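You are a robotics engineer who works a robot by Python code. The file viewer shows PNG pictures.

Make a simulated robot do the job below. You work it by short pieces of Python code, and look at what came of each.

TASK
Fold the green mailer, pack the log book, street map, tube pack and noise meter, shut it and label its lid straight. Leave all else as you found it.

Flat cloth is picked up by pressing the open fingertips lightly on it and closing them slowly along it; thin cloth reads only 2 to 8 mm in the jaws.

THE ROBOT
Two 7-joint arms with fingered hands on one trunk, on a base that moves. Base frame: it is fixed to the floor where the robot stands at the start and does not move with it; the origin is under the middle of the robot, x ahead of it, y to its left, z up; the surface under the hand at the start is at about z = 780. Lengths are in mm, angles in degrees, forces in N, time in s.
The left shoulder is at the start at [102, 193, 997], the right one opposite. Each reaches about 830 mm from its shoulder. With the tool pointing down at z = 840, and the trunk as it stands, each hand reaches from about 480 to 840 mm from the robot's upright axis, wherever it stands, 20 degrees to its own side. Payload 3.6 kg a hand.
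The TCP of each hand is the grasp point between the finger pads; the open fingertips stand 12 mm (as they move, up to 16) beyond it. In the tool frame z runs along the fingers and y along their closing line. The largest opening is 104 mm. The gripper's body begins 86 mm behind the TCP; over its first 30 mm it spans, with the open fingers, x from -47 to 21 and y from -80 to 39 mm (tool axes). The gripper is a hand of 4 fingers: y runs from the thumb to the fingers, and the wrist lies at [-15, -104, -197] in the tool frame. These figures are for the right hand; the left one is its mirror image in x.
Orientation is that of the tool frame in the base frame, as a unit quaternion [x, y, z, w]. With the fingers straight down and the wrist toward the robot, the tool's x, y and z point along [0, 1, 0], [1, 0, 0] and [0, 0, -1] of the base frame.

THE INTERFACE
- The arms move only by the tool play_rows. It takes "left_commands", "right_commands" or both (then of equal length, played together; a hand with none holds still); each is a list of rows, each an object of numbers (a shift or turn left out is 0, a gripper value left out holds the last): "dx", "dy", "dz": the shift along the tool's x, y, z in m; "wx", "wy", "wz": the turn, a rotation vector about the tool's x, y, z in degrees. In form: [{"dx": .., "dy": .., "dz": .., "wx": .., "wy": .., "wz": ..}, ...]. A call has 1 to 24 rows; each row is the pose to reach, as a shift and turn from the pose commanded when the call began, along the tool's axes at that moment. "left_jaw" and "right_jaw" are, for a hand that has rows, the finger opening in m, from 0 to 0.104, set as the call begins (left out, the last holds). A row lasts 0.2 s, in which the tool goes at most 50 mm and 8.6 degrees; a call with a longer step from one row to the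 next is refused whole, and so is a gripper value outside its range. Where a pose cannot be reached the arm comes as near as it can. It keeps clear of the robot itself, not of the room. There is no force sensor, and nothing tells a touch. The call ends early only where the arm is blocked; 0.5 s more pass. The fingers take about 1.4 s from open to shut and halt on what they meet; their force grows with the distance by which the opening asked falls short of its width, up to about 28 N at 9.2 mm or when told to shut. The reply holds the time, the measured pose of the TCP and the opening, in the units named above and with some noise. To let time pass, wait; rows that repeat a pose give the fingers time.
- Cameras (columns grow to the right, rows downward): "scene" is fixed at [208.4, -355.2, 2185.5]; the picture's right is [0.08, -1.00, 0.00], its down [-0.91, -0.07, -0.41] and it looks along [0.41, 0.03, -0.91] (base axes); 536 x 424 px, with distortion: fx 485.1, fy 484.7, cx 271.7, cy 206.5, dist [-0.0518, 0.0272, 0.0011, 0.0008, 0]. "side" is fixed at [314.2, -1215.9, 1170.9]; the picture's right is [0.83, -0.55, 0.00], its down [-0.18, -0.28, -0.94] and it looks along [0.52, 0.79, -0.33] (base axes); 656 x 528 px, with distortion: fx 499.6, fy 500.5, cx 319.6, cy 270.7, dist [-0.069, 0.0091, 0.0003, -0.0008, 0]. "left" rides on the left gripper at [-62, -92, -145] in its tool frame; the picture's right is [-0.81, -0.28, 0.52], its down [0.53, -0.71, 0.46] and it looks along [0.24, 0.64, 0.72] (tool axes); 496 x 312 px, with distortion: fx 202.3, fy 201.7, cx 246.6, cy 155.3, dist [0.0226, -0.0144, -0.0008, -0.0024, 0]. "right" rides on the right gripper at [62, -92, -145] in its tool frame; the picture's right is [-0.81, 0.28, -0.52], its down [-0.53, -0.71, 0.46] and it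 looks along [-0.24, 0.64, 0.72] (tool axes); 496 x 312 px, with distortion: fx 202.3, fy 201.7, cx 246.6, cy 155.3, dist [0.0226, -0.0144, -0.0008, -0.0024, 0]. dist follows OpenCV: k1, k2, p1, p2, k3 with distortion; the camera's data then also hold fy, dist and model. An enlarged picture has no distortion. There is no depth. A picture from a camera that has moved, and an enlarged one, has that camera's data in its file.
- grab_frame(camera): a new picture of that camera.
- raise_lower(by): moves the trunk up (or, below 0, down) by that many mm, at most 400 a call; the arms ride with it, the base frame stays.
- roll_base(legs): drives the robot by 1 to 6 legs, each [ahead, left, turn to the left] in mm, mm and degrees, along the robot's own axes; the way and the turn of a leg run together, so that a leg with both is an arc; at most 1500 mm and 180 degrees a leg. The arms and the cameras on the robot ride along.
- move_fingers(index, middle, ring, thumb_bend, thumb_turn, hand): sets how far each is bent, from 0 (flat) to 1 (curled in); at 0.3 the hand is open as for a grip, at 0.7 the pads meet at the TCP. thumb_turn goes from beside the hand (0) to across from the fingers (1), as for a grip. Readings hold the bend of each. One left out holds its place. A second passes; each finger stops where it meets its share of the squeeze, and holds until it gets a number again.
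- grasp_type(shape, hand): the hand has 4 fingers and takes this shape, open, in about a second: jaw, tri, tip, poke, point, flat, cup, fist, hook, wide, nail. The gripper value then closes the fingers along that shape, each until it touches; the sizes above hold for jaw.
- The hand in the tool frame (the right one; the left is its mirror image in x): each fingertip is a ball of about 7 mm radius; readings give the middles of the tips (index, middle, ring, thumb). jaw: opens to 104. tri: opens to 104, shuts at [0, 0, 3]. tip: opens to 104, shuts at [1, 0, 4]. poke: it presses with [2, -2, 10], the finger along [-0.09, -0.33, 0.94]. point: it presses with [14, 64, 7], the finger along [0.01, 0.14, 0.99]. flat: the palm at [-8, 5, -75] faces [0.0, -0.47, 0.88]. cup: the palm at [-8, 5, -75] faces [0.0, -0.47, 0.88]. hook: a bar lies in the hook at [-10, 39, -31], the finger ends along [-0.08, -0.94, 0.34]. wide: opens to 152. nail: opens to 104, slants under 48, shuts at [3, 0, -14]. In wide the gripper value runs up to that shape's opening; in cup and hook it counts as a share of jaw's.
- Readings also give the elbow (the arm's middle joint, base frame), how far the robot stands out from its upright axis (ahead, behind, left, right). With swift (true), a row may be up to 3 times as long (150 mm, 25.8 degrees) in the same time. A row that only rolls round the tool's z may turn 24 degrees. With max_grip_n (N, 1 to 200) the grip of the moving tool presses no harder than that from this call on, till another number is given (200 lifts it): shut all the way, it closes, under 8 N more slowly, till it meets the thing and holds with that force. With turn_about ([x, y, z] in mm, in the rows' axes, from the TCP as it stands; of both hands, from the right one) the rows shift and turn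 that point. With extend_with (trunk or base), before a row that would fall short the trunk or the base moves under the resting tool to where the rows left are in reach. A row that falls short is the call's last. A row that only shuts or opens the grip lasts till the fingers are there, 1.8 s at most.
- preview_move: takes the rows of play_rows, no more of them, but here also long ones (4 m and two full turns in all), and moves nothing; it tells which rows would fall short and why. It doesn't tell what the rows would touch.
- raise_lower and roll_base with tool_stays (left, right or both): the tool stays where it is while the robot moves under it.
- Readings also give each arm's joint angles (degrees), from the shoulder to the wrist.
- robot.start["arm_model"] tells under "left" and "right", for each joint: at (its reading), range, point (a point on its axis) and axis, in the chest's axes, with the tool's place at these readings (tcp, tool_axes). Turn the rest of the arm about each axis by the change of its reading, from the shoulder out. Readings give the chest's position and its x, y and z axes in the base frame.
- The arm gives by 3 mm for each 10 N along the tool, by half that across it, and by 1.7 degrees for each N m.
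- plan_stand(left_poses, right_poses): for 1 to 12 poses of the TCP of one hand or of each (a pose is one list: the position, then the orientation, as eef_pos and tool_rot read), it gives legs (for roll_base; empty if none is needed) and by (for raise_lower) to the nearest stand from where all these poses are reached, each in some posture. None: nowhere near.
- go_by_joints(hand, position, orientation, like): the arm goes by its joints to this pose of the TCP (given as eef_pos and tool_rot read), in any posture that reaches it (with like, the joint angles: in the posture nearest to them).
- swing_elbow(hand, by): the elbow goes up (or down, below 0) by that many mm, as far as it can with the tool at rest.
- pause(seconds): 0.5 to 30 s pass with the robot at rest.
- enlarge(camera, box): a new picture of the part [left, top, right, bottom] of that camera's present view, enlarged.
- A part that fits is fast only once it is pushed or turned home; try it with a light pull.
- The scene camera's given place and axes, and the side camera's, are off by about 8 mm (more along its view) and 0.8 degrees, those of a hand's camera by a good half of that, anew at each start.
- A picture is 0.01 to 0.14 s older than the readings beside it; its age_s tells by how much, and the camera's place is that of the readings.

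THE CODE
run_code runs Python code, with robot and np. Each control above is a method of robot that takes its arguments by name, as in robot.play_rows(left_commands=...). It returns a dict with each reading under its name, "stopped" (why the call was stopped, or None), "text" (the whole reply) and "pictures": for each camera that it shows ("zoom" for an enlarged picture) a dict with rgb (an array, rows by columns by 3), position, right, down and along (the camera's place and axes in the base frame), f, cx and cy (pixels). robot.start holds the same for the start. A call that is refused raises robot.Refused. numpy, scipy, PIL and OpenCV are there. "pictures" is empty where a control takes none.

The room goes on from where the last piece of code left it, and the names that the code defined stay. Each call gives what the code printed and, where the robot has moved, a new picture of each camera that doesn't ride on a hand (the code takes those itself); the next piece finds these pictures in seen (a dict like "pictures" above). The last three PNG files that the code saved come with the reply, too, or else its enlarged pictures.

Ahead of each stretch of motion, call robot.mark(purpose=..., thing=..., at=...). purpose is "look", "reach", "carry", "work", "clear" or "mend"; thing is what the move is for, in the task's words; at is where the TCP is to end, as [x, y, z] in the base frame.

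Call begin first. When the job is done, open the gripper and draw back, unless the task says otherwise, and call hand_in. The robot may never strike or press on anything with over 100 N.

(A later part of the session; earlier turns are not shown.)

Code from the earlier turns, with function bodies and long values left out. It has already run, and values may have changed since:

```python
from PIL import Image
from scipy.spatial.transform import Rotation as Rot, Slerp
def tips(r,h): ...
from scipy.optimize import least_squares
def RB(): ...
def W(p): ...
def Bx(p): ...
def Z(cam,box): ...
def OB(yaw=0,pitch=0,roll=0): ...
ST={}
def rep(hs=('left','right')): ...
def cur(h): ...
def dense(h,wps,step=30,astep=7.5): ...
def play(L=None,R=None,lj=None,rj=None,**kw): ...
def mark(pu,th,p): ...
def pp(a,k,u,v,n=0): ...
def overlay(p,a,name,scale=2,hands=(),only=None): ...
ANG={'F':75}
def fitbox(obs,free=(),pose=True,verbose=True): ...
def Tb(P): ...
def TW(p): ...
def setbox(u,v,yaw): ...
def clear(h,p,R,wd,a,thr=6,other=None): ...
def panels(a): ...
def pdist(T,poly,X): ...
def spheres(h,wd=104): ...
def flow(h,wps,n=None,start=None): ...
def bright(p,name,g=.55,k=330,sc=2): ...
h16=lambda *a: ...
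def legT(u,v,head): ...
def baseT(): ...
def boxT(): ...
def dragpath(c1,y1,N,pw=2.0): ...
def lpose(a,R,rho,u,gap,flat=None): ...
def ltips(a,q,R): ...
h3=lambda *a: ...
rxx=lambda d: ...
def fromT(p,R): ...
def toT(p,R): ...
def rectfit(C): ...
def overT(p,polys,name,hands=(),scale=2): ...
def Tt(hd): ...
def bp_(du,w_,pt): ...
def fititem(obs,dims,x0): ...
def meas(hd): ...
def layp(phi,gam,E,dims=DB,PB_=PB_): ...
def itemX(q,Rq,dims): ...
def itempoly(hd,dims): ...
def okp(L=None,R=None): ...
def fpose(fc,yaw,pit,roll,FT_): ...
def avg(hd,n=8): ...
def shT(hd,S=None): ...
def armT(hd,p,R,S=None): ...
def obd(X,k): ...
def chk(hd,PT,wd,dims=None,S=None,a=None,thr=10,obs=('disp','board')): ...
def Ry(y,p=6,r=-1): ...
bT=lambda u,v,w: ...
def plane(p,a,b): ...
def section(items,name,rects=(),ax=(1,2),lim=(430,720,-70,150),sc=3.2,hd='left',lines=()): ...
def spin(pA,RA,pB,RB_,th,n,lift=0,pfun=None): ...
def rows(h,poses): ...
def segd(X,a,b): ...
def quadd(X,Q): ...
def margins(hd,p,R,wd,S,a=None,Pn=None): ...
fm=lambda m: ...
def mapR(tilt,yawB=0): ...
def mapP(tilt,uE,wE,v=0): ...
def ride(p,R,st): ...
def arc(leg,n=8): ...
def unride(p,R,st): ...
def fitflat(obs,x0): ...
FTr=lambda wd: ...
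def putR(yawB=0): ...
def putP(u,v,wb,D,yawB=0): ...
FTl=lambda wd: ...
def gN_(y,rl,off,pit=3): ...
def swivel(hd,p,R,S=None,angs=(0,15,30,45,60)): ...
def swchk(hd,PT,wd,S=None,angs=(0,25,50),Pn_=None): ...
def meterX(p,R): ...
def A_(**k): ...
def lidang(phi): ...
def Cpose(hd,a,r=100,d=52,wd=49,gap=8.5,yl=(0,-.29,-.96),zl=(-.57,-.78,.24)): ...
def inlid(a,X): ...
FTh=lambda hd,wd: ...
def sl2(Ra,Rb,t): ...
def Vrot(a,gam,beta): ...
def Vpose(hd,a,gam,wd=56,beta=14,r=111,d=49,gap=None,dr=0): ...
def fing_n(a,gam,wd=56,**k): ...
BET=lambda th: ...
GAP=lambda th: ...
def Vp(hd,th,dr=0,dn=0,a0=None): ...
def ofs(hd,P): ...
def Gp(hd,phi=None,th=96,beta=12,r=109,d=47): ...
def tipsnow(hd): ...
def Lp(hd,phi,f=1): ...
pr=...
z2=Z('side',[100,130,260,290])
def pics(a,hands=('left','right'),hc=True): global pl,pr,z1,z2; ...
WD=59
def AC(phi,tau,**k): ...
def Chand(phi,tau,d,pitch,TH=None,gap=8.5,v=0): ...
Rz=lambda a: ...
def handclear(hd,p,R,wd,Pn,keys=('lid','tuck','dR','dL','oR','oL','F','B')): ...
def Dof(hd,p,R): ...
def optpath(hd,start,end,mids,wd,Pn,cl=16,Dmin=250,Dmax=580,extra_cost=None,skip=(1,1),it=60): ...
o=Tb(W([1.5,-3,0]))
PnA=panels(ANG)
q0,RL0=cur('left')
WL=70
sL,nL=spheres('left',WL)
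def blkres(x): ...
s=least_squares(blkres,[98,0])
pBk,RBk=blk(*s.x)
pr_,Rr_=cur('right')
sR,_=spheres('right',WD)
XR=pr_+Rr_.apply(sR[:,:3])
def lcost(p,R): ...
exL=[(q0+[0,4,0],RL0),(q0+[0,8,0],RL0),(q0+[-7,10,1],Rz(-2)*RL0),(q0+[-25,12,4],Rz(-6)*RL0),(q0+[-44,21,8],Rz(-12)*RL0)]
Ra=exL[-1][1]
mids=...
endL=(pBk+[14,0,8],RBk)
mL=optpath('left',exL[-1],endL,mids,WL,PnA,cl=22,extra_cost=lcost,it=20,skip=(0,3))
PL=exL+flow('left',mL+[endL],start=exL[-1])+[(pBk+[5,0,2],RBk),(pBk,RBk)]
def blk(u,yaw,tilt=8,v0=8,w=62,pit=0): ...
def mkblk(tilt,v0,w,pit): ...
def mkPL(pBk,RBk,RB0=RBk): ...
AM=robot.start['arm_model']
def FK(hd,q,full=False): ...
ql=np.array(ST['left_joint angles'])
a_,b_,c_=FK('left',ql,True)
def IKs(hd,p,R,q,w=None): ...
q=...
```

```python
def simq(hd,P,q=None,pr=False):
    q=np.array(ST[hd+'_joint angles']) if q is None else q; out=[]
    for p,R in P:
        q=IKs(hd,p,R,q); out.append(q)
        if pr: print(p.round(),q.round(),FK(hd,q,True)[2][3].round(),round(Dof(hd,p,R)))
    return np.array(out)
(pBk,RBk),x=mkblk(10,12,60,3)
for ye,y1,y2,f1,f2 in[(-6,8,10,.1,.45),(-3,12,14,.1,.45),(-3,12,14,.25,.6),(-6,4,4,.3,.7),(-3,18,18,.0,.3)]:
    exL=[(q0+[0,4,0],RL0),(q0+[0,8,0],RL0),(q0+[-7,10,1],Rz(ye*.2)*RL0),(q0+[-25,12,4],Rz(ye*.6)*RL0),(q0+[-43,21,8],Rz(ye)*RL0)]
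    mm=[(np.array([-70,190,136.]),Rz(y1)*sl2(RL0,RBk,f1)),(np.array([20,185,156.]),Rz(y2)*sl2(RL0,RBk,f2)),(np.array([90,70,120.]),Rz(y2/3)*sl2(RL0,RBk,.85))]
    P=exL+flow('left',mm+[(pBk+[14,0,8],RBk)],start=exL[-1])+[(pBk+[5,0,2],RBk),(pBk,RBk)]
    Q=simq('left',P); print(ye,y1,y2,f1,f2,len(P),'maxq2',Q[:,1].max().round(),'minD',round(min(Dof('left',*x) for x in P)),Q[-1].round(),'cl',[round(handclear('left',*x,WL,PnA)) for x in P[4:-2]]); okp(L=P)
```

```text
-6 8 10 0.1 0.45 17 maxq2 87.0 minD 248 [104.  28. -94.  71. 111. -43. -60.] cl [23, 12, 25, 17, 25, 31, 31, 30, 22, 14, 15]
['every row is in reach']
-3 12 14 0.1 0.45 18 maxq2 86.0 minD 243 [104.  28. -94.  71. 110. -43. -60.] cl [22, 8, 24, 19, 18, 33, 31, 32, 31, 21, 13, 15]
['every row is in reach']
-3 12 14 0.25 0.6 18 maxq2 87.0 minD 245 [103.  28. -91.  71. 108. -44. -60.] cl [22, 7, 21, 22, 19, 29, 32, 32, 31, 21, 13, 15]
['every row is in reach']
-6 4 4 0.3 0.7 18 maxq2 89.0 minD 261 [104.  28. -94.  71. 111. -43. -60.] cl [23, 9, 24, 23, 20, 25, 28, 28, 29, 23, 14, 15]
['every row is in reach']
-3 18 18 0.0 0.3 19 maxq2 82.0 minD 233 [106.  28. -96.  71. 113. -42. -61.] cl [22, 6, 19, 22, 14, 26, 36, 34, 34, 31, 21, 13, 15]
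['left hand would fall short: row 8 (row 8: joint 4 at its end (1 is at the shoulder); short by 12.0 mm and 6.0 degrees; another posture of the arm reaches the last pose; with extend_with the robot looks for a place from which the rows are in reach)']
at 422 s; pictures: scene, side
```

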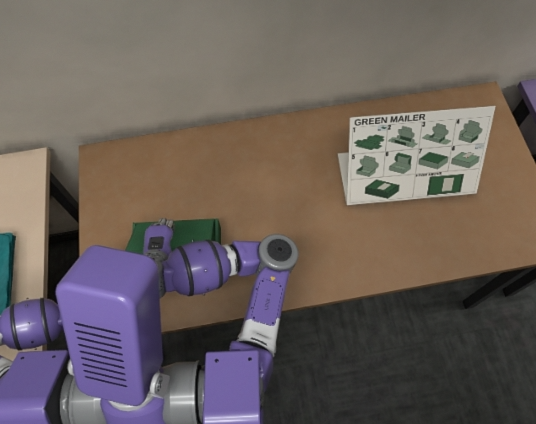

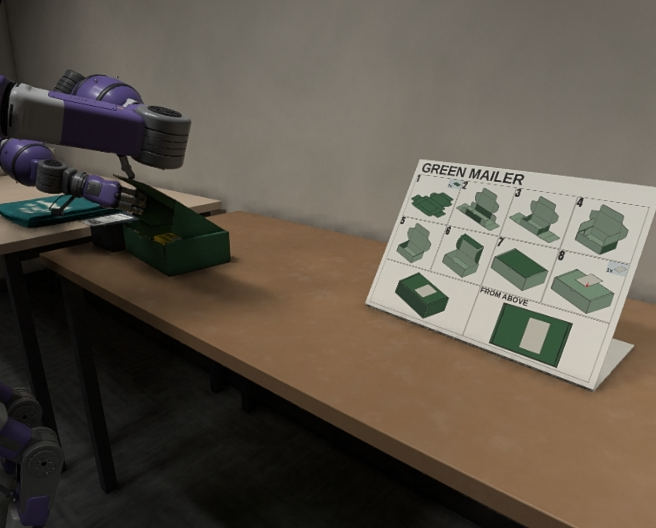

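```python
ye,y1,y2,f1,f2=(-7,7,10,.1,.45)
exL=[(q0+[0,3,0],RL0),(q0+[0,6,0],RL0),(q0+[-7,8,1],Rz(ye*.2)*RL0),(q0+[-26,10,4],Rz(ye*.6)*RL0),(q0+[-46,19,8],Rz(ye)*RL0)]
mm=[(np.array([-74,192,136.]),Rz(y1)*sl2(RL0,RBk,f1)),(np.array([20,187,157.]),Rz(y2)*sl2(RL0,RBk,f2)),(np.array([94,70,124.]),Rz(y2/3)*sl2(RL0,RBk,.85))]
PL=exL+flow('left',mm+[(pBk+[15,0,9],RBk)],start=exL[-1])+[(pBk+[6,0,2],RBk),(pBk+[1,0,0],RBk)]
Q=simq('left',PL); print(Q[:,1].max(),min(Dof('left',*x) for x in PL))
dd=[]
for p,R in PL:
    X=p+R.apply(sL[:,:3]); dd.append((round(handclear('left',p,R,WL,PnA)),round((obd(Tb(W(X)),'disp')-sL[:,3]).min()),round((np.linalg.norm(X[:,None]-XR[None],axis=2)-sL[:,3,None]-sR[None,:,3]).min())))
print(dd)
TH=np.array([0.,-36.8,3.0])
def foldpath(seq): return [Chand(f,t,d,pt,TH=TH,v=2) for f,t,d,pt in seq]
test=foldpath([(37,20,57,12),(37,50,54,13),(36,80,51,15),(33,104,49,19),(21,104,49,31)])
g1=okp(R=test); g2=okp(L=PL)
if g1 and g2 and min(d[1] for d in dd)>15:
    mark('reach','back wall of the green mailer, to steady it',pBk)
    r=play(L=PL,lj=WL,max_grip_n=200); rep(); print(ST['left_fingertips'])
    pics(ANG)
```

```text
88.5489665187223 249.44124934737
[(2, 23, 65), (2, 22, 67), (6, 23, 68), (16, 26, 67), (26, 30, 76), (14, 37, 110), (28, 45, 130), (22, 53, 128), (22, 62, 120), (34, 66, 120), (32, 67, 112), (35, 67, 89), (35, 74, 71), (27, 92, 71), (17, 111, 78), (16, 111, 81), (6, 104, 81), (1, 102, 81)]
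['every row is in reach']
['every row is in reach']
left tcp [98.3 12.5 61.8] err [-0.3  0.5  1.8] rot err [-0.1  0.2  0.1] w 71.6 jaw q [104.  28. -94.  72. 111. -43. -60.] el [-146.  305.  323.]
   tips [[95.7, -29.3, 59.6], [111.7, -28.4, 62.0], [127.8, -29.4, 69.3], [96.3, 55.9, 55.9]]
right tcp [-53.4   2.6 223.6] err [-1.1 -0.1 -1.4] rot err [ 0.1 -0.2  0. ] w 61.1 wide q [ 102.   21.  -76.  132.   33. -114.   89.] el [-137. -287.  317.]
   tips [[-16.2, 8.5, 227.2], [-17.1, -8.6, 227.5], [-17.3, -24.0, 232.0], [-90.0, 2.6, 211.0]]
t 426.7 base [180.6, -91.4, 7.3] chest [-446.8   -6.1  400.7]
[[-5.8, 41.4, 4.0], [10.4, 41.6, 4.3], [27.4, 44.0, 0.0], [0.0, -43.7, 3.1]]
at 427 s; pictures: scene, side, o1.png, o2.png, o3.png
```

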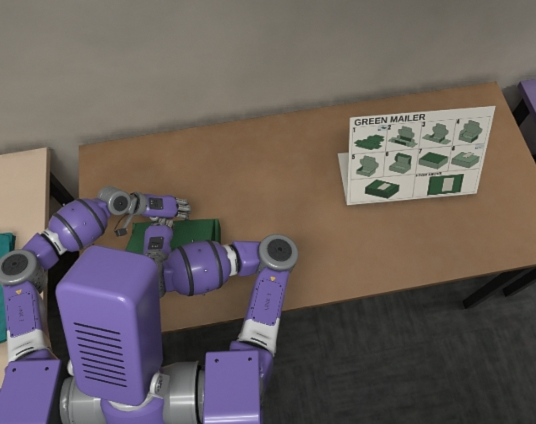

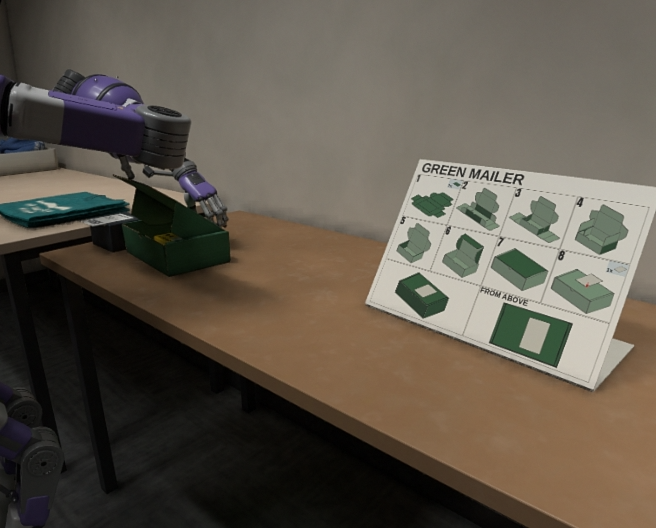

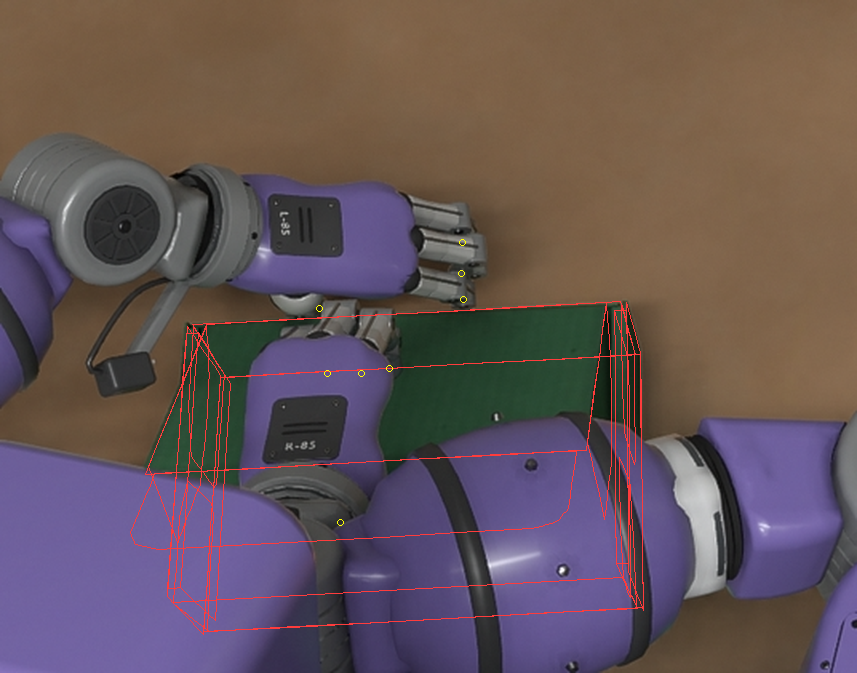

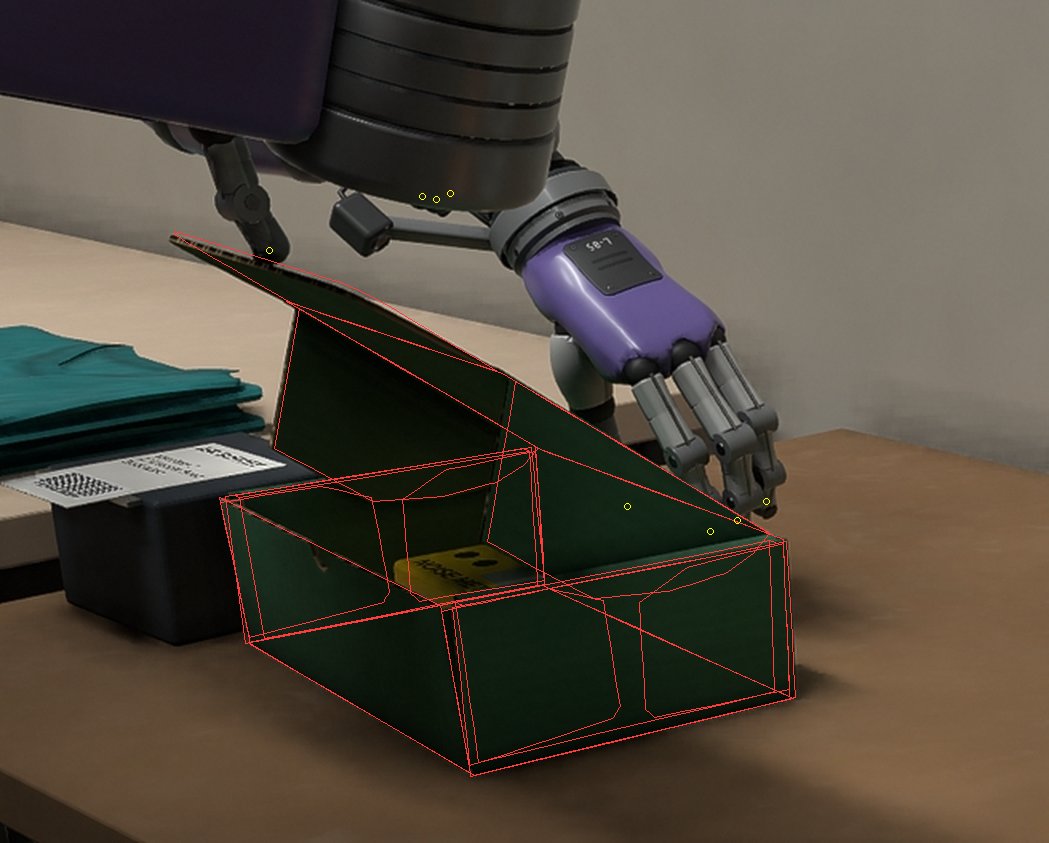

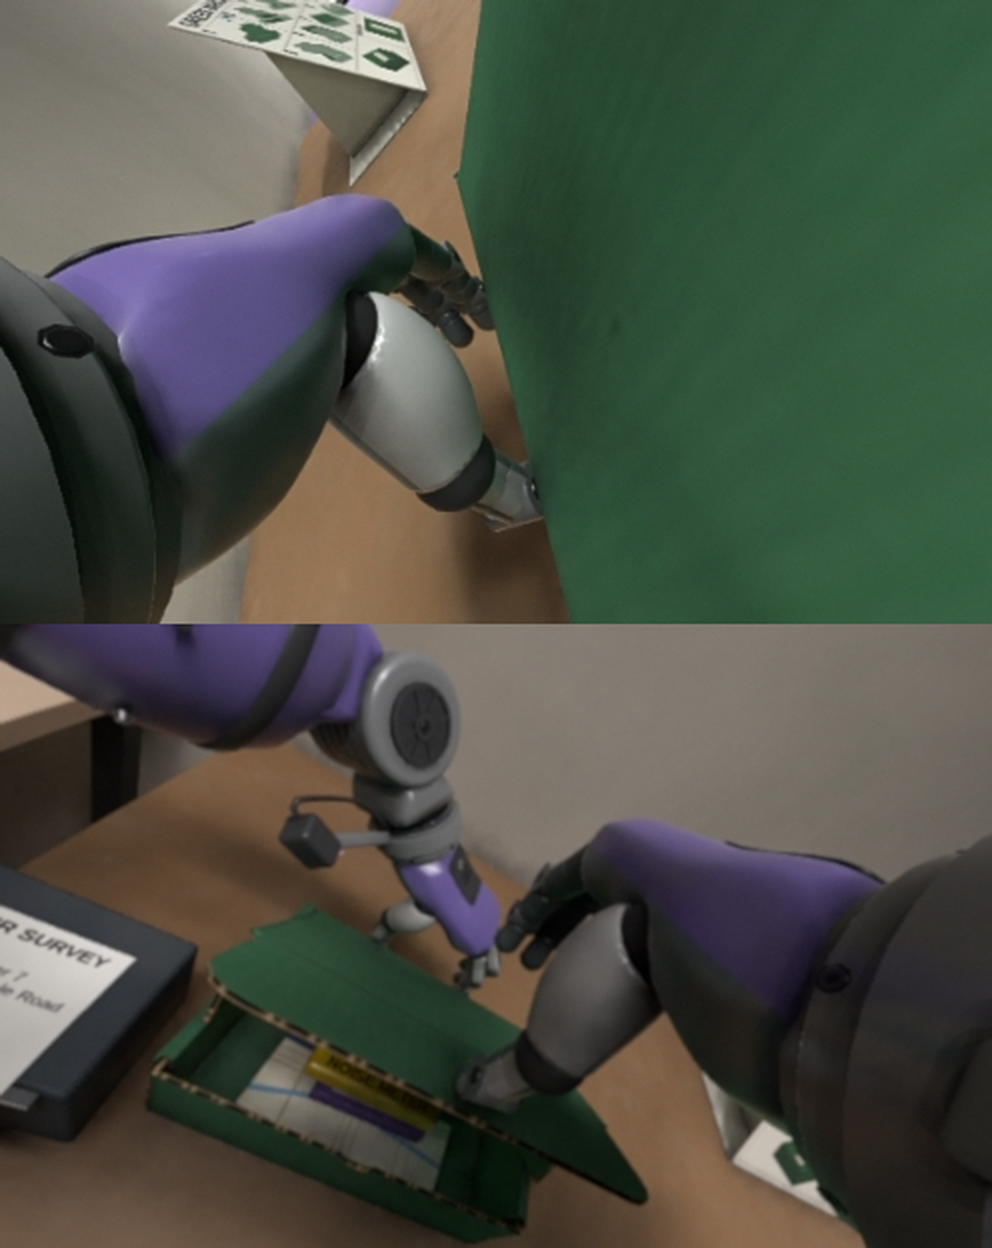

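```python
seq=[(36.5,8,60,12),(36.5,18,59,12.5),(36.5,30,57.5,13),(36.5,43,56,13.5),(36.5,56,54.5,14)]
PR=foldpath(seq); print([p.round(1).tolist() for p,R in PR], cur('right')[0])
if okp(R=PR):
    mark('work','tuck of the green mailer lid',PR[-1][0])
    r=play(R=PR); rep()
    pics(AC(36.5,56))
```

```text
[[-56.5, 2.0, 215.8], [-61.1, 2.0, 206.7], [-64.1, 2.0, 195.2], [-64.7, 2.0, 182.7], [-62.4, 2.0, 170.7]] [-52.4   2.7 225. ]
['every row is in reach']
left tcp [98.3 12.3 61.9] err [-0.4  0.3  1.9] rot err [-0.1  0.2  0.1] w 71.6 jaw q [104.  28. -94.  72. 111. -43. -60.] el [-146.  305.  323.]
   tips [[95.7, -29.6, 59.7], [111.7, -28.7, 62.1], [127.8, -29.7, 69.4], [96.3, 55.6, 56.0]]
right tcp [-63.3   1.9 169.7] err [-1.  -0.1 -1. ] rot err [ 0.1  0.1 -0. ] w 59.3 wide q [ 103.   22.  -90.  134.   26. -108.   98.] el [-140. -293.  313.]
   tips [[-26.2, 7.7, 174.4], [-27.2, -9.4, 174.7], [-27.6, -24.8, 179.1], [-99.5, 2.9, 157.5]]
t 428.2 base [180.6, -91.4, 7.3] chest [-447.    -6.2  400.7]
at 428 s; pictures: scene, side, o1.png, o2.png, o3.png
```

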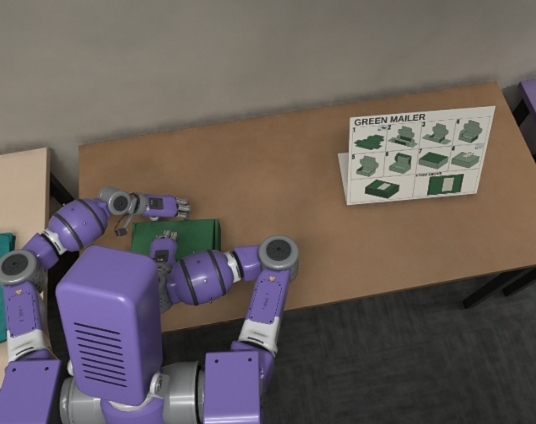

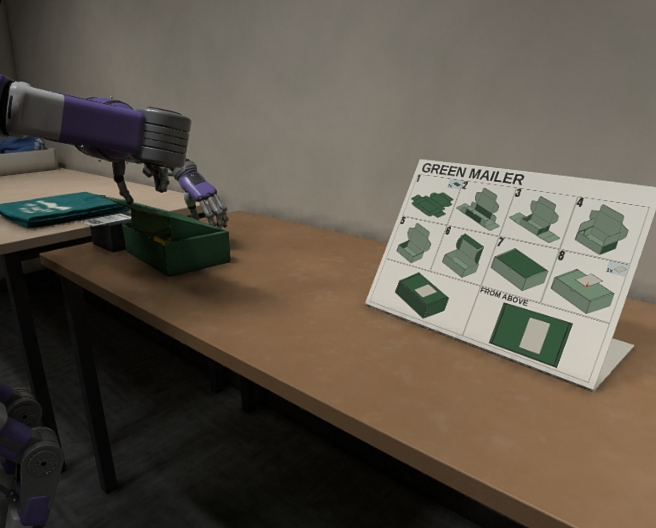

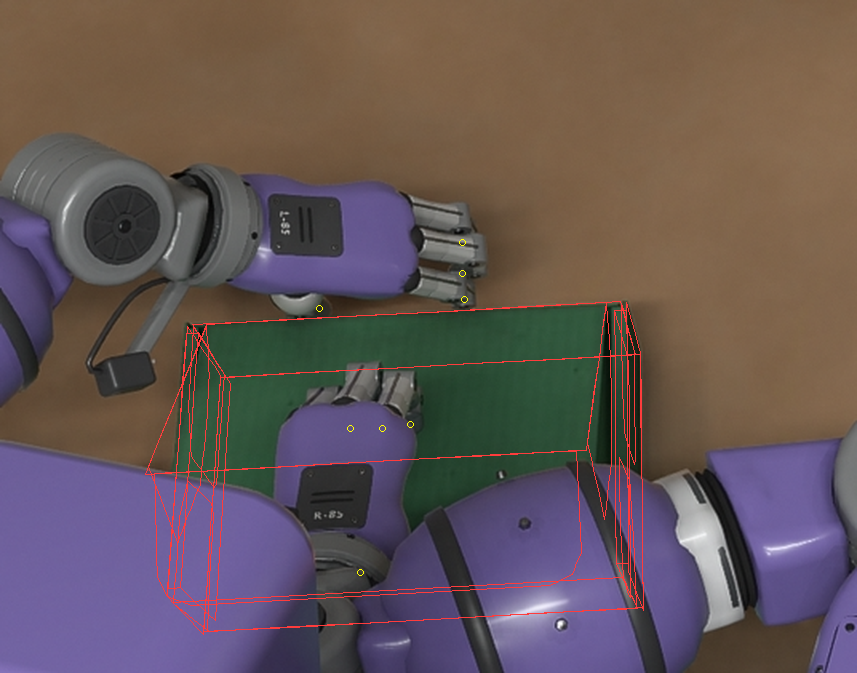

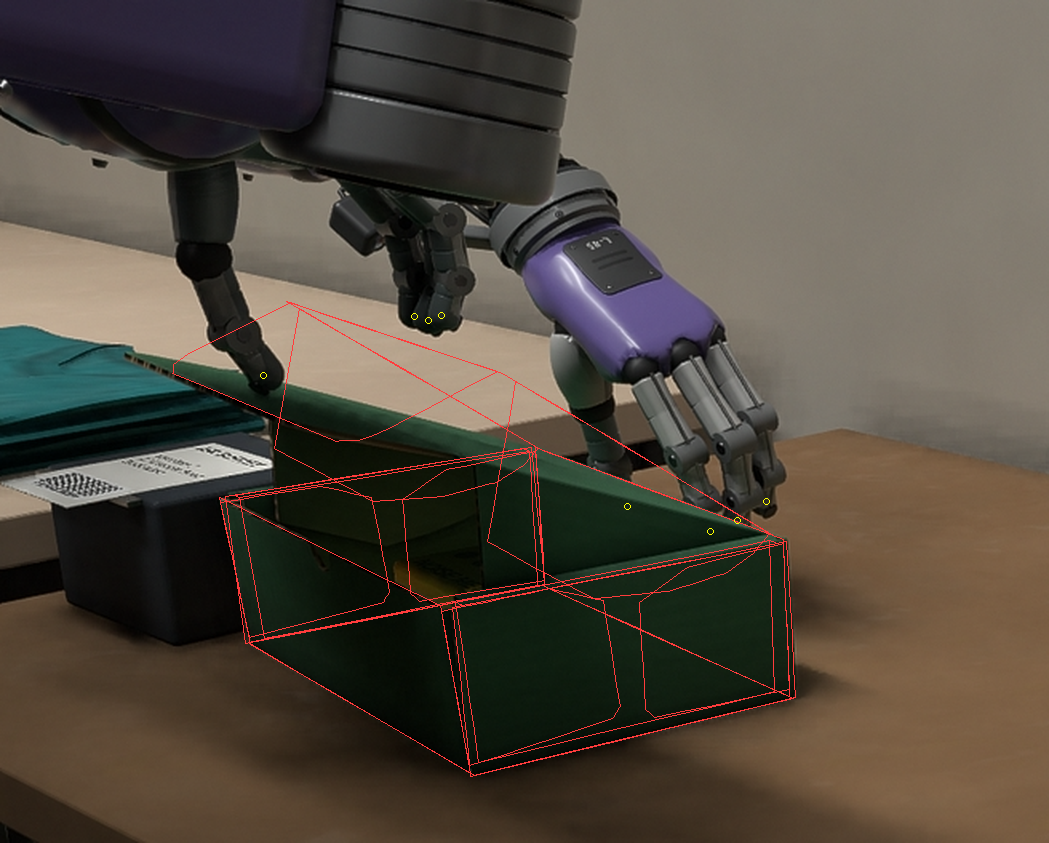

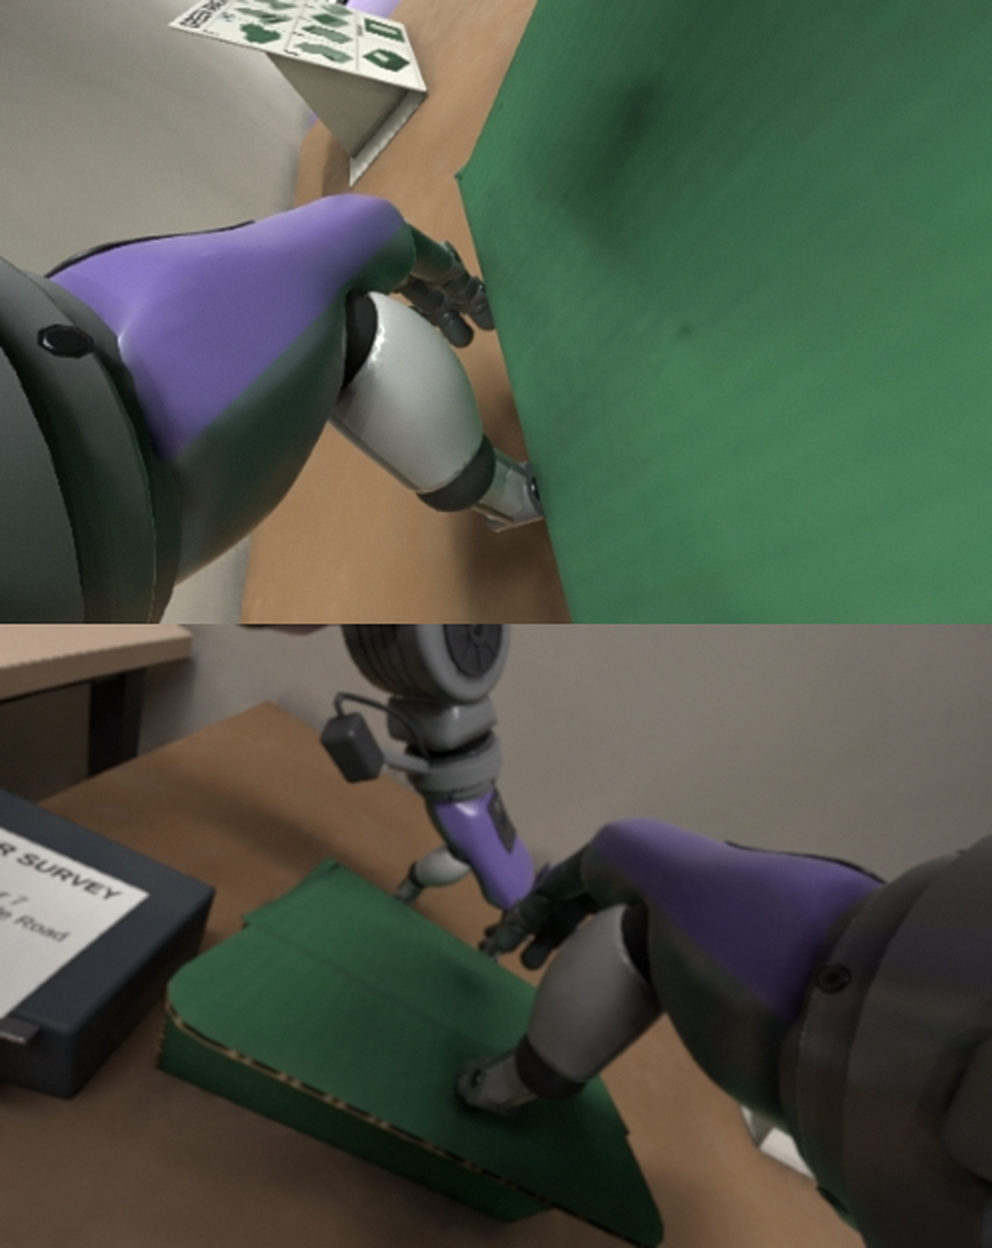

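```python
h2=lambda x,y:np.array([x,y])/2-.5
obs=[(pr,h2(243,917-624),'lid',309,115,-1.5),(pr,h2(627,1134-624),'lid',309,-115,-1.5),(pr,h2(167,996-624),'tuck',373,105,-1.5),(pr,h2(661,1240-624),'tuck',373,-105,-1.5),
     (z2,h16(125,353),'tuck',376,100,-1.5)]
sv=dict(ANG); fitbox(obs,free=('lid','tuck'),pose=False); print('phi',180-ANG['B']-ANG['lid'],'tau',ANG['tuck'])
z3=Z('side',[105,185,205,255]); overlay(z3,ANG,'o1.png',scale=1.8,only=('lid','tuck','F','dR'),hands=('right',)); Image.fromarray(bright(z3['rgb']) if False else z3['rgb']).resize((int(z3['rgb'].shape[1]*1.8),int(z3['rgb'].shape[0]*1.8)),Image.LANCZOS).save('o2.png')
overlay(pr,ANG,'o3.png',scale=2.4,only=('lid','tuck','F'),hands=('right',))
print(inlid(ANG,Bx(tips(ST,'right'))).round(1), ST['right_bend'], ST['right_fingertips'])
```

```text
box in table frame [127.2 224.    0. ] yaw -7.09 {'F': 85.9, 'tilt': 0.0, 'B': 88.4, 'lid': 70.5, 'oL': 90.0, 'eBL': 90.0, 'rx': 0.0, 'ry': 0.0, 'dz': 0.0, 'eBR': 90.0, 'oR': 90.0, 'eFR': 92.0, 'eFL': 90.0, 'iR': 180.0, 'sR': 90.0, 'iL': 180.0, 'sL': 90.0, 'dR': 89.0, 'dL': 89.0, 'tuck': 0.8} res mm [-0.4  1.1 -0.4 -2.  -1.5  2.   2.3  0.2  0.5 -0.7]
phi 21.054002052359593 tau 0.7651250536490929
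[[135.    7.7 -52.2]
 [136.1  -9.4 -52.2]
 [138.  -24.8 -56.1]
 [197.3   2.9 -10.2]] [0.47, 0.48, 0.47, 0.47, 1.0] [[5.8, 37.2, 4.4], [-11.3, 36.3, 3.8], [-26.7, 37.0, -0.6], [1.0, -38.0, 3.1]]
at 428 s; pictures: o1.png, o2.png, o3.png
```

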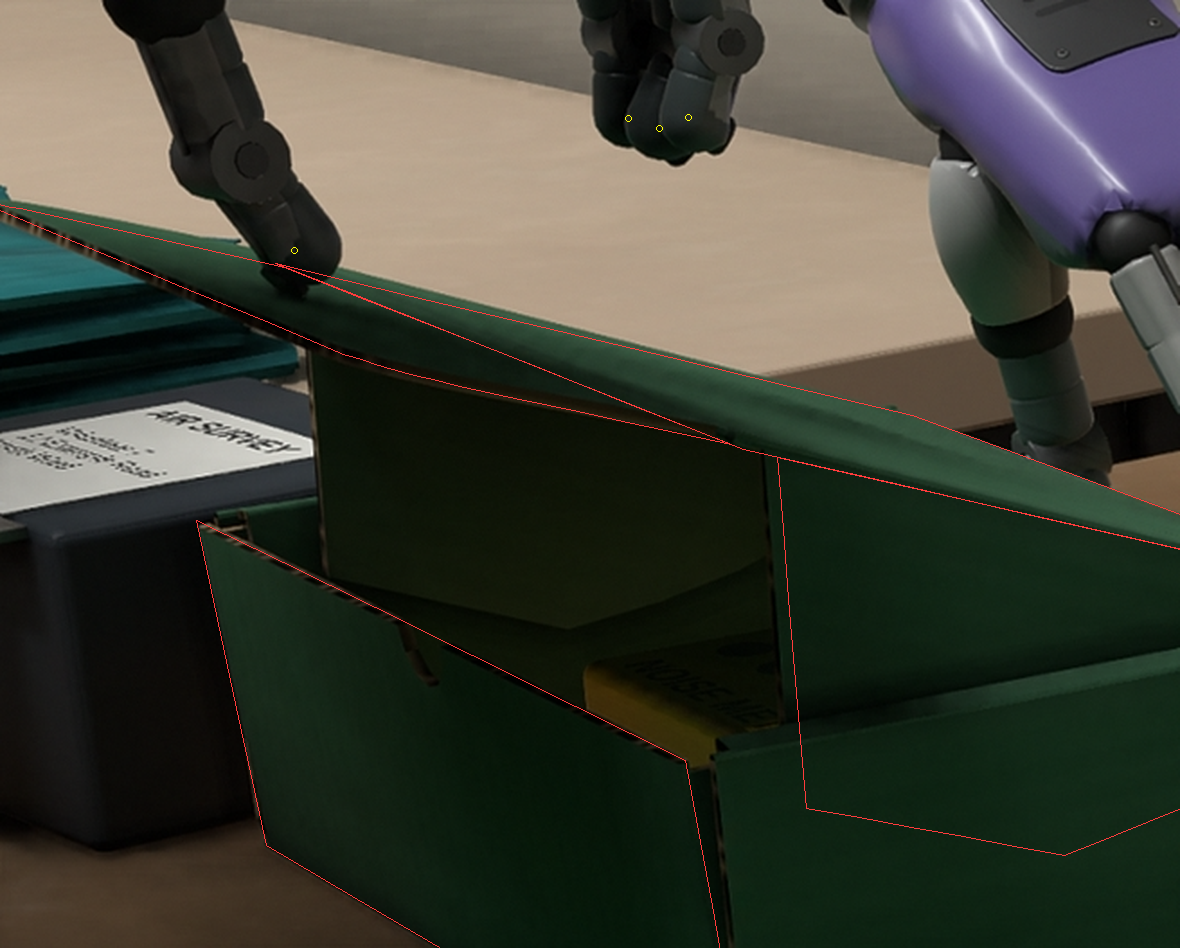

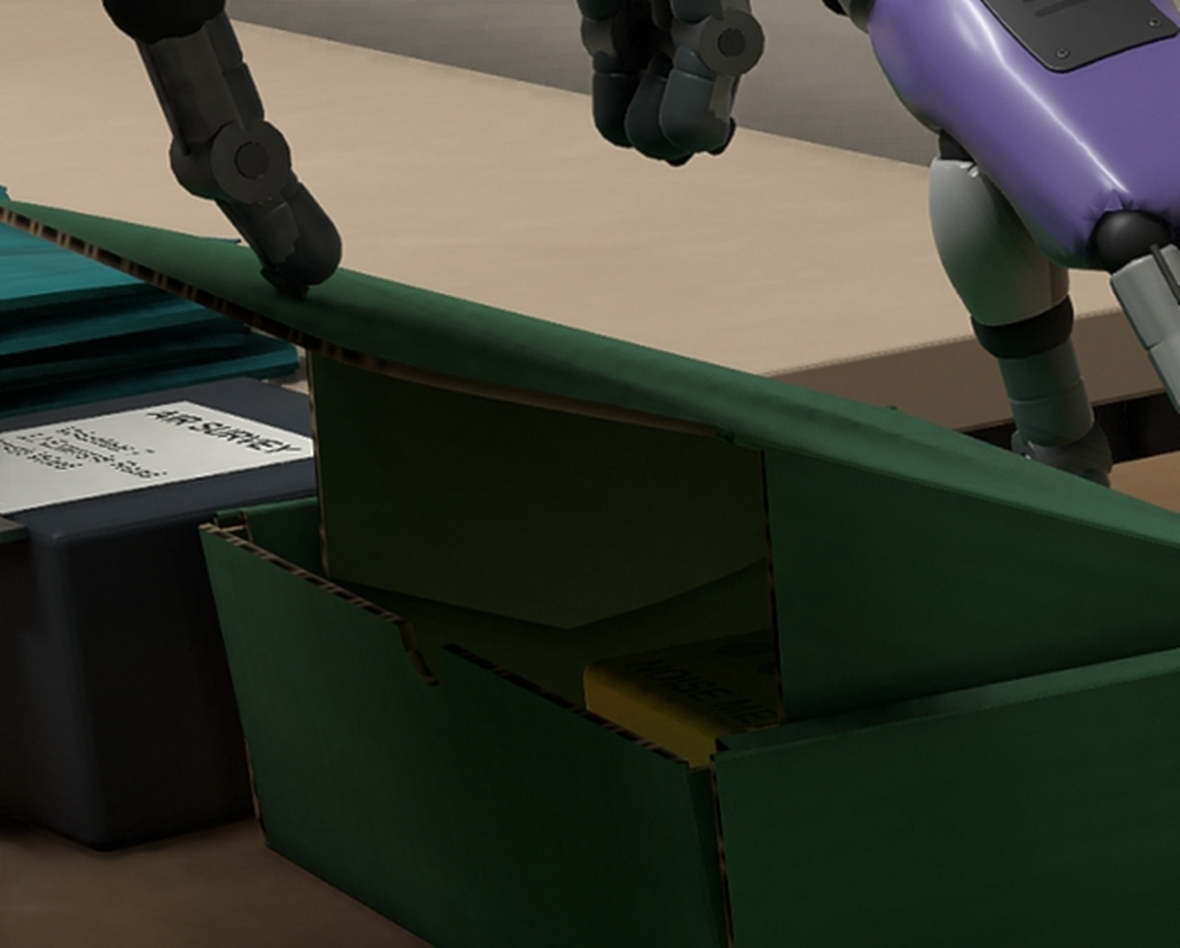

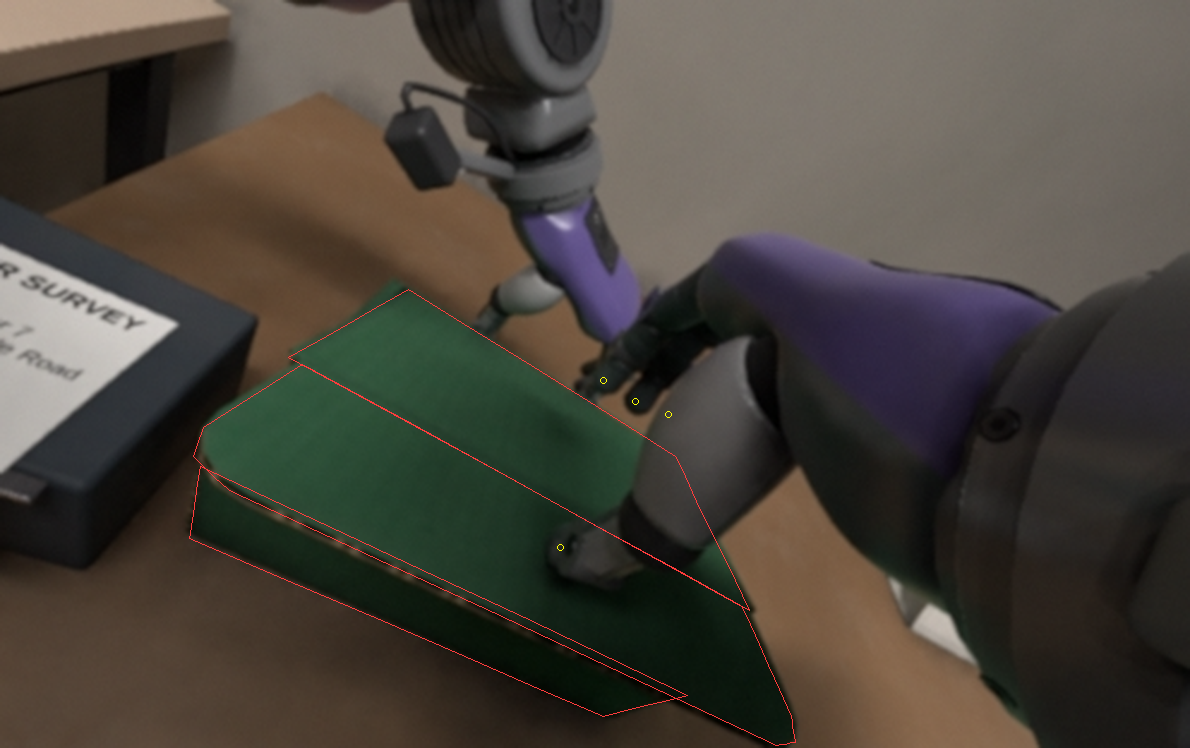

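```python
ANG.update(lid=lidang(21),tuck=0.8); PnA=panels(ANG)
WL2=32; WD=80
sL,nL=spheres('left',WL2); sL[:,2]-=np.array([2.7*(n[:2] in('th','ix','md','rg') and n[2] in '01') for n in nL]); sR,nR=spheres('right',WD); sR[:,2]-=np.array([2.7*(n[:2] in('th','ix','md','rg') and n[2] in '01') for n in nR])
THL=FTl(WL2)[3]; THR=np.array([0.3,-WD/2-7.4,3.0]); print(THL,sL[0],sL[4])
RFu=OB(-90,64)
thL=np.array([n.startswith('th') for n in nL])
def Fulc(phi,tau,df,gap=0,v=102,R=RFu):
    a=AC(phi,tau); T,poly=panels(a)['tuck']; n=8.5
    for _ in range(3):
        p=pp(a,'tuck',309+df,v,n)-R.apply(THL); d=(pdist(T,poly,p+R.apply(sL[thL,:3]))-sL[thL,3]).min(); n+=gap-d
    return pp(a,'tuck',309+df,v,n)-R.apply(THL),R
def Cw(phi,tau,d,pitch,v=45):
    gap=np.interp(tau-phi-pitch,[-20,15],[10.5,8.8]); return Chand(phi,tau,d,pitch,TH=THR,gap=gap,v=v)
def hh(L,R):
    X=L[0]+L[1].apply(sL[:,:3]); Y=R[0]+R[1].apply(sR[:,:3]); D=np.linalg.norm(X[:,None]-Y[None],axis=2)-sL[:,3,None]-sR[None,:,3]; i,j=np.unravel_index(D.argmin(),D.shape); return f'{nL[i]}/{nR[j]}:{D[i,j]:.0f}'
def clr(p,R,s,nm,a,thr=8):
    X=p+R.apply(s[:,:3]); o=[]
    for k,(T,poly) in panels(a).items():
        d=pdist(T,poly,X)-s[:,3]
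        for pre in('th','ix','md','rg','pa','fl','wr','ca'):
            m=np.array([n.startswith(pre) for n in nm]); x=d[m].min()
            if x<thr: o.append(f'{k}/{pre}:{x:.1f}')
    return ' '.join(o)
FS=[(21,1,22,61),(25,9,22.5,60.5),(29,20,23.5,59.5),(32,32,25,58),(34,44,26.5,57),(35.5,56,28,56),(36,68,29,55)]
for phi,tau,df,dT in FS:
    L=Fulc(phi,tau,df); R=Cw(phi,tau,dT,4); a=AC(phi,tau); X=L[0]+L[1].apply(sL[:,:3])
    print(phi,tau,L[0].round(1),R[0].round(1),'L',clr(*L,sL,nL,a,12),'| R',clr(*R,sR,nR,a),'|',hh(L,R),'disp',round((obd(Tb(W(X)),'disp')-sL[:,3]).min()),round(Dof('left',*L)),round(Dof('right',*R)))
pF=Fulc(21,1,22,gap=4); pre=(pF[0]+[0,32,0],RFu)
st=cur('left'); s1=(st[0]+[14,4,14],st[1])
Rr=Cw(21,1,61,4); XR=Rr[0]+Rr[1].apply(sR[:,:3])
mids=[(np.array([90,90,125.]),sl2(st[1],RFu,.2)),(np.array([0,160,160.]),sl2(st[1],RFu,.6))]
mL2=optpath('left',s1,pre,mids,WL2,PnA,cl=20,extra_cost=lcost,it=20,skip=(1,2))
PL=[s1]+flow('left',mL2+[pre],start=s1)+[(pF[0]+[0,14,0],RFu),pF]
Q=simq('left',PL,pr=True)
print([(round(handclear('left',p,R,WL2,PnA)),round((obd(Tb(W(p+R.apply(sL[:,:3]))),'disp')-sL[:,3]).min()),hh((p,R),Rr)) for p,R in PL])
PR=dense('right',[Cw(21,1,50,12,v=12),Cw(21,1,61,4)],step=8,astep=2)
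okp(PL,PR)
```

```text
[ -0.2 -23.6   3. ] [ -0.  -23.8   3.6   7.3] [ -0.  -27.9 -18.6   9. ]
21 1 [-87.7  94.4 151.5] [-69.8  44.7 169.6] L tuck/th:-0.0 | R tuck/th:1.8 | ix0/th0:27 disp 27 451 336
25 9 [-83.7  94.4 159.8] [-67.2  44.7 175.5] L tuck/th:-0.0 | R tuck/th:1.9 | ix0/th0:27 disp 34 450 337
29 20 [-79.   94.4 166.5] [-64.2  44.7 177.7] L tuck/th:-0.0 | R tuck/th:1.5 | ix0/th0:28 disp 40 450 339
32 32 [-74.8  94.4 169.7] [-60.9  44.7 175.1] L tuck/th:-0.0 | R tuck/th:1.2 | ix0/th1:28 disp 43 452 342
34 44 [-70.9  94.4 169.9] [-57.7  44.7 169.1] L tuck/th:-0.0 | R tuck/th:0.7 | ix0/th1:27 disp 43 455 345
35.5 56 [-66.7  94.4 168.7] [-53.2  44.7 161.8] L tuck/th:-0.0 | R tuck/th:0.3 | rg0/ix2:26 disp 42 459 349
36 68 [-62.3  94.4 165.5] [-48.2  44.7 152.6] L lid/md:9.0 lid/rg:11.7 tuck/th:-0.0 tuck/md:9.0 tuck/rg:11.7 dL/th:8.3 | R lid/ix:3.4 lid/md:3.6 lid/rg:6.3 tuck/th:0.3 | rg0/ix2:24 disp 39 464 354
cost 10.854657891855972
[113.  16.  74.] [105.  27. -92.  67. 113. -46. -63.] [-142.  298.  326.] 532
[105.  41. 102.] [103.  33. -87.  71. 120. -49. -70.] [-157.  331.  324.] 524
[ 93.  64. 122.] [100.  39. -81.  73. 127. -52. -76.] [-176.  358.  317.] 517
[ 76.  86. 130.] [ 96.  44. -76.  75. 134. -55. -83.] [-196.  380.  306.] 513
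[ 51. 110. 134.] [ 90.  49. -71.  77. 141. -58. -90.] [-222.  403.  295.] 505
[ 22. 129. 137.] [ 84.  54. -67.  80. 149. -61. -96.] [-249.  421.  286.] 497
[ -6. 135. 140.] [  77.   57.  -64.   83.  156.  -63. -101.] [-271.  433.  277.] 488
[-33. 135. 143.] [  71.   59.  -61.   86.  163.  -65. -106.] [-290.  440.  269.] 480
[-61. 132. 145.] [  65.   61.  -59.   88.  169.  -67. -112.] [-307.  445.  261.] 471
[-89. 126. 148.] [  59.   61.  -58.   91.  175.  -69. -117.] [-322.  447.  253.] 462
[-89. 108. 148.] [  59.   60.  -58.   93.  174.  -66. -117.] [-318.  443.  248.] 456
[-89.  94. 148.] [  60.   59.  -58.   94.  174.  -64. -117.] [-315.  439.  244.] 452
[(17, 114, 'cam/ix1:48'), (19, 119, 'cam/ix2:82'), (25, 102, 'palm/md1:79'), (24, 81, 'ix2/ix0:74'), (20, 56, 'ix1/ix0:62'), (25, 40, 'ix1/ix0:55'), (25, 39, 'ix0/ix0:52'), (21, 40, 'md0/ix0:52'), (16, 41, 'rg0/ix0:54'), (11, 38, 'ix0/th0:56'), (9, 31, 'ix0/th0:39'), (4, 24, 'ix0/th0:27')]
['every row is in reach']
at 428 s; pictures: scene, side
```

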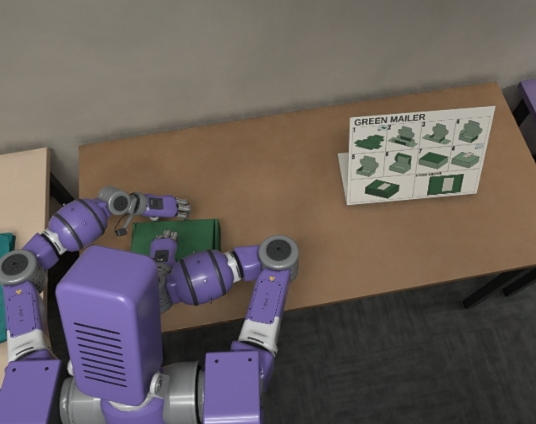

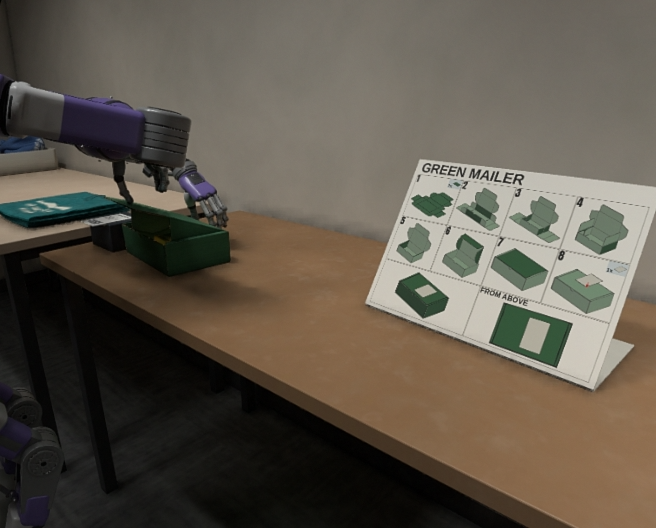

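```python
VT=52
pF=Fulc(21,1,22,gap=5); pre=(pF[0]+[0,28,0],RFu)
PL=[s1]+flow('left',[(mL2[0][0]+[0,3,3],mL2[0][1]),(mL2[1][0]+[0,5,3],mL2[1][1]),pre],start=s1)
r1=Cw(21.3,1,53,12.5,v=7); r2=Cw(21,1,61,4,v=VT)
PR=[(r1[0]*.7+cur('right')[0]*.3,sl2(cur('right')[1],r1[1],.7))]+[(r1[0]+(r2[0]-r1[0])*t,sl2(r1[1],r2[1],t)) for t in np.linspace(0,1,7)]
print([p.round(1).tolist() for p,R in PR],cur('right')[0])
full=PL+[pF]+[Fulc(f,t,d) for f,t,d,_ in FS[::2]]; fr=PR+[PR[-1]]*(len(PL)+1-len(PR))+[Cw(f,t,d,4,v=VT) for f,t,_,d in FS[::2]]+[Cw(35,86,53,4,v=VT),Cw(33,104,51,6,v=VT),Cw(21,104,51,18,v=VT)]
if okp(full,fr) and okp(PL,PR):
    mark('mend','tuck of the green mailer lid',pre[0])
    r=play(L=PL,R=PR,lj=WL2,rj=WD); rep(); print(ST['left_fingertips'],ST['right_fingertips'])
    pics(ANG)
```

```text
[[-63.1, 5.3, 173.5], [-63.3, 6.7, 174.7], [-64.4, 14.2, 173.9], [-65.5, 21.7, 173.0], [-66.6, 29.2, 172.1], [-67.7, 36.7, 171.3], [-68.8, 44.2, 170.4], [-69.8, 51.7, 169.6]] [-62.4   2.  170.7]
['every row is in reach']
['every row is in reach']
left tcp [-90.3 122.  148.3] err [-0.9 -0.3  1.6] rot err [ 0.2 -0.1 -0.1] w 31.4 jaw q [  42.   51.  -29.   92.  156.  -72. -102.] el [-348.  421.  198.]
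   tips [[-96.3, 108.0, 167.6], [-80.0, 108.4, 167.1], [-63.8, 110.8, 170.0], [-90.8, 129.2, 125.5]]
right tcp [-70.9  51.4 167.8] err [-1.1 -0.3 -1.8] rot err [ 0.2 -0.2  0.1] w 78.2 wide q [ 109.   13.  -89.  123.   42. -105.  102.] el [-127. -245.  343.]
   tips [[-23.7, 57.4, 167.3], [-23.9, 40.2, 167.5], [-23.7, 24.1, 171.1], [-118.8, 51.4, 161.2]]
t 431.3 base [180.5, -91.4, 7.3] chest [-446.8   -6.2  400.3]
[[-5.9, 23.5, 4.1], [10.4, 22.9, 3.9], [26.6, 24.4, 0.4], [-0.5, -23.6, 3.6]] [[5.9, 47.1, 4.0], [-11.3, 46.9, 3.7], [-27.4, 47.3, 0.1], [0.1, -48.2, 3.0]]
at 431 s; pictures: scene, side, o1.png, o2.png, o3.png
```

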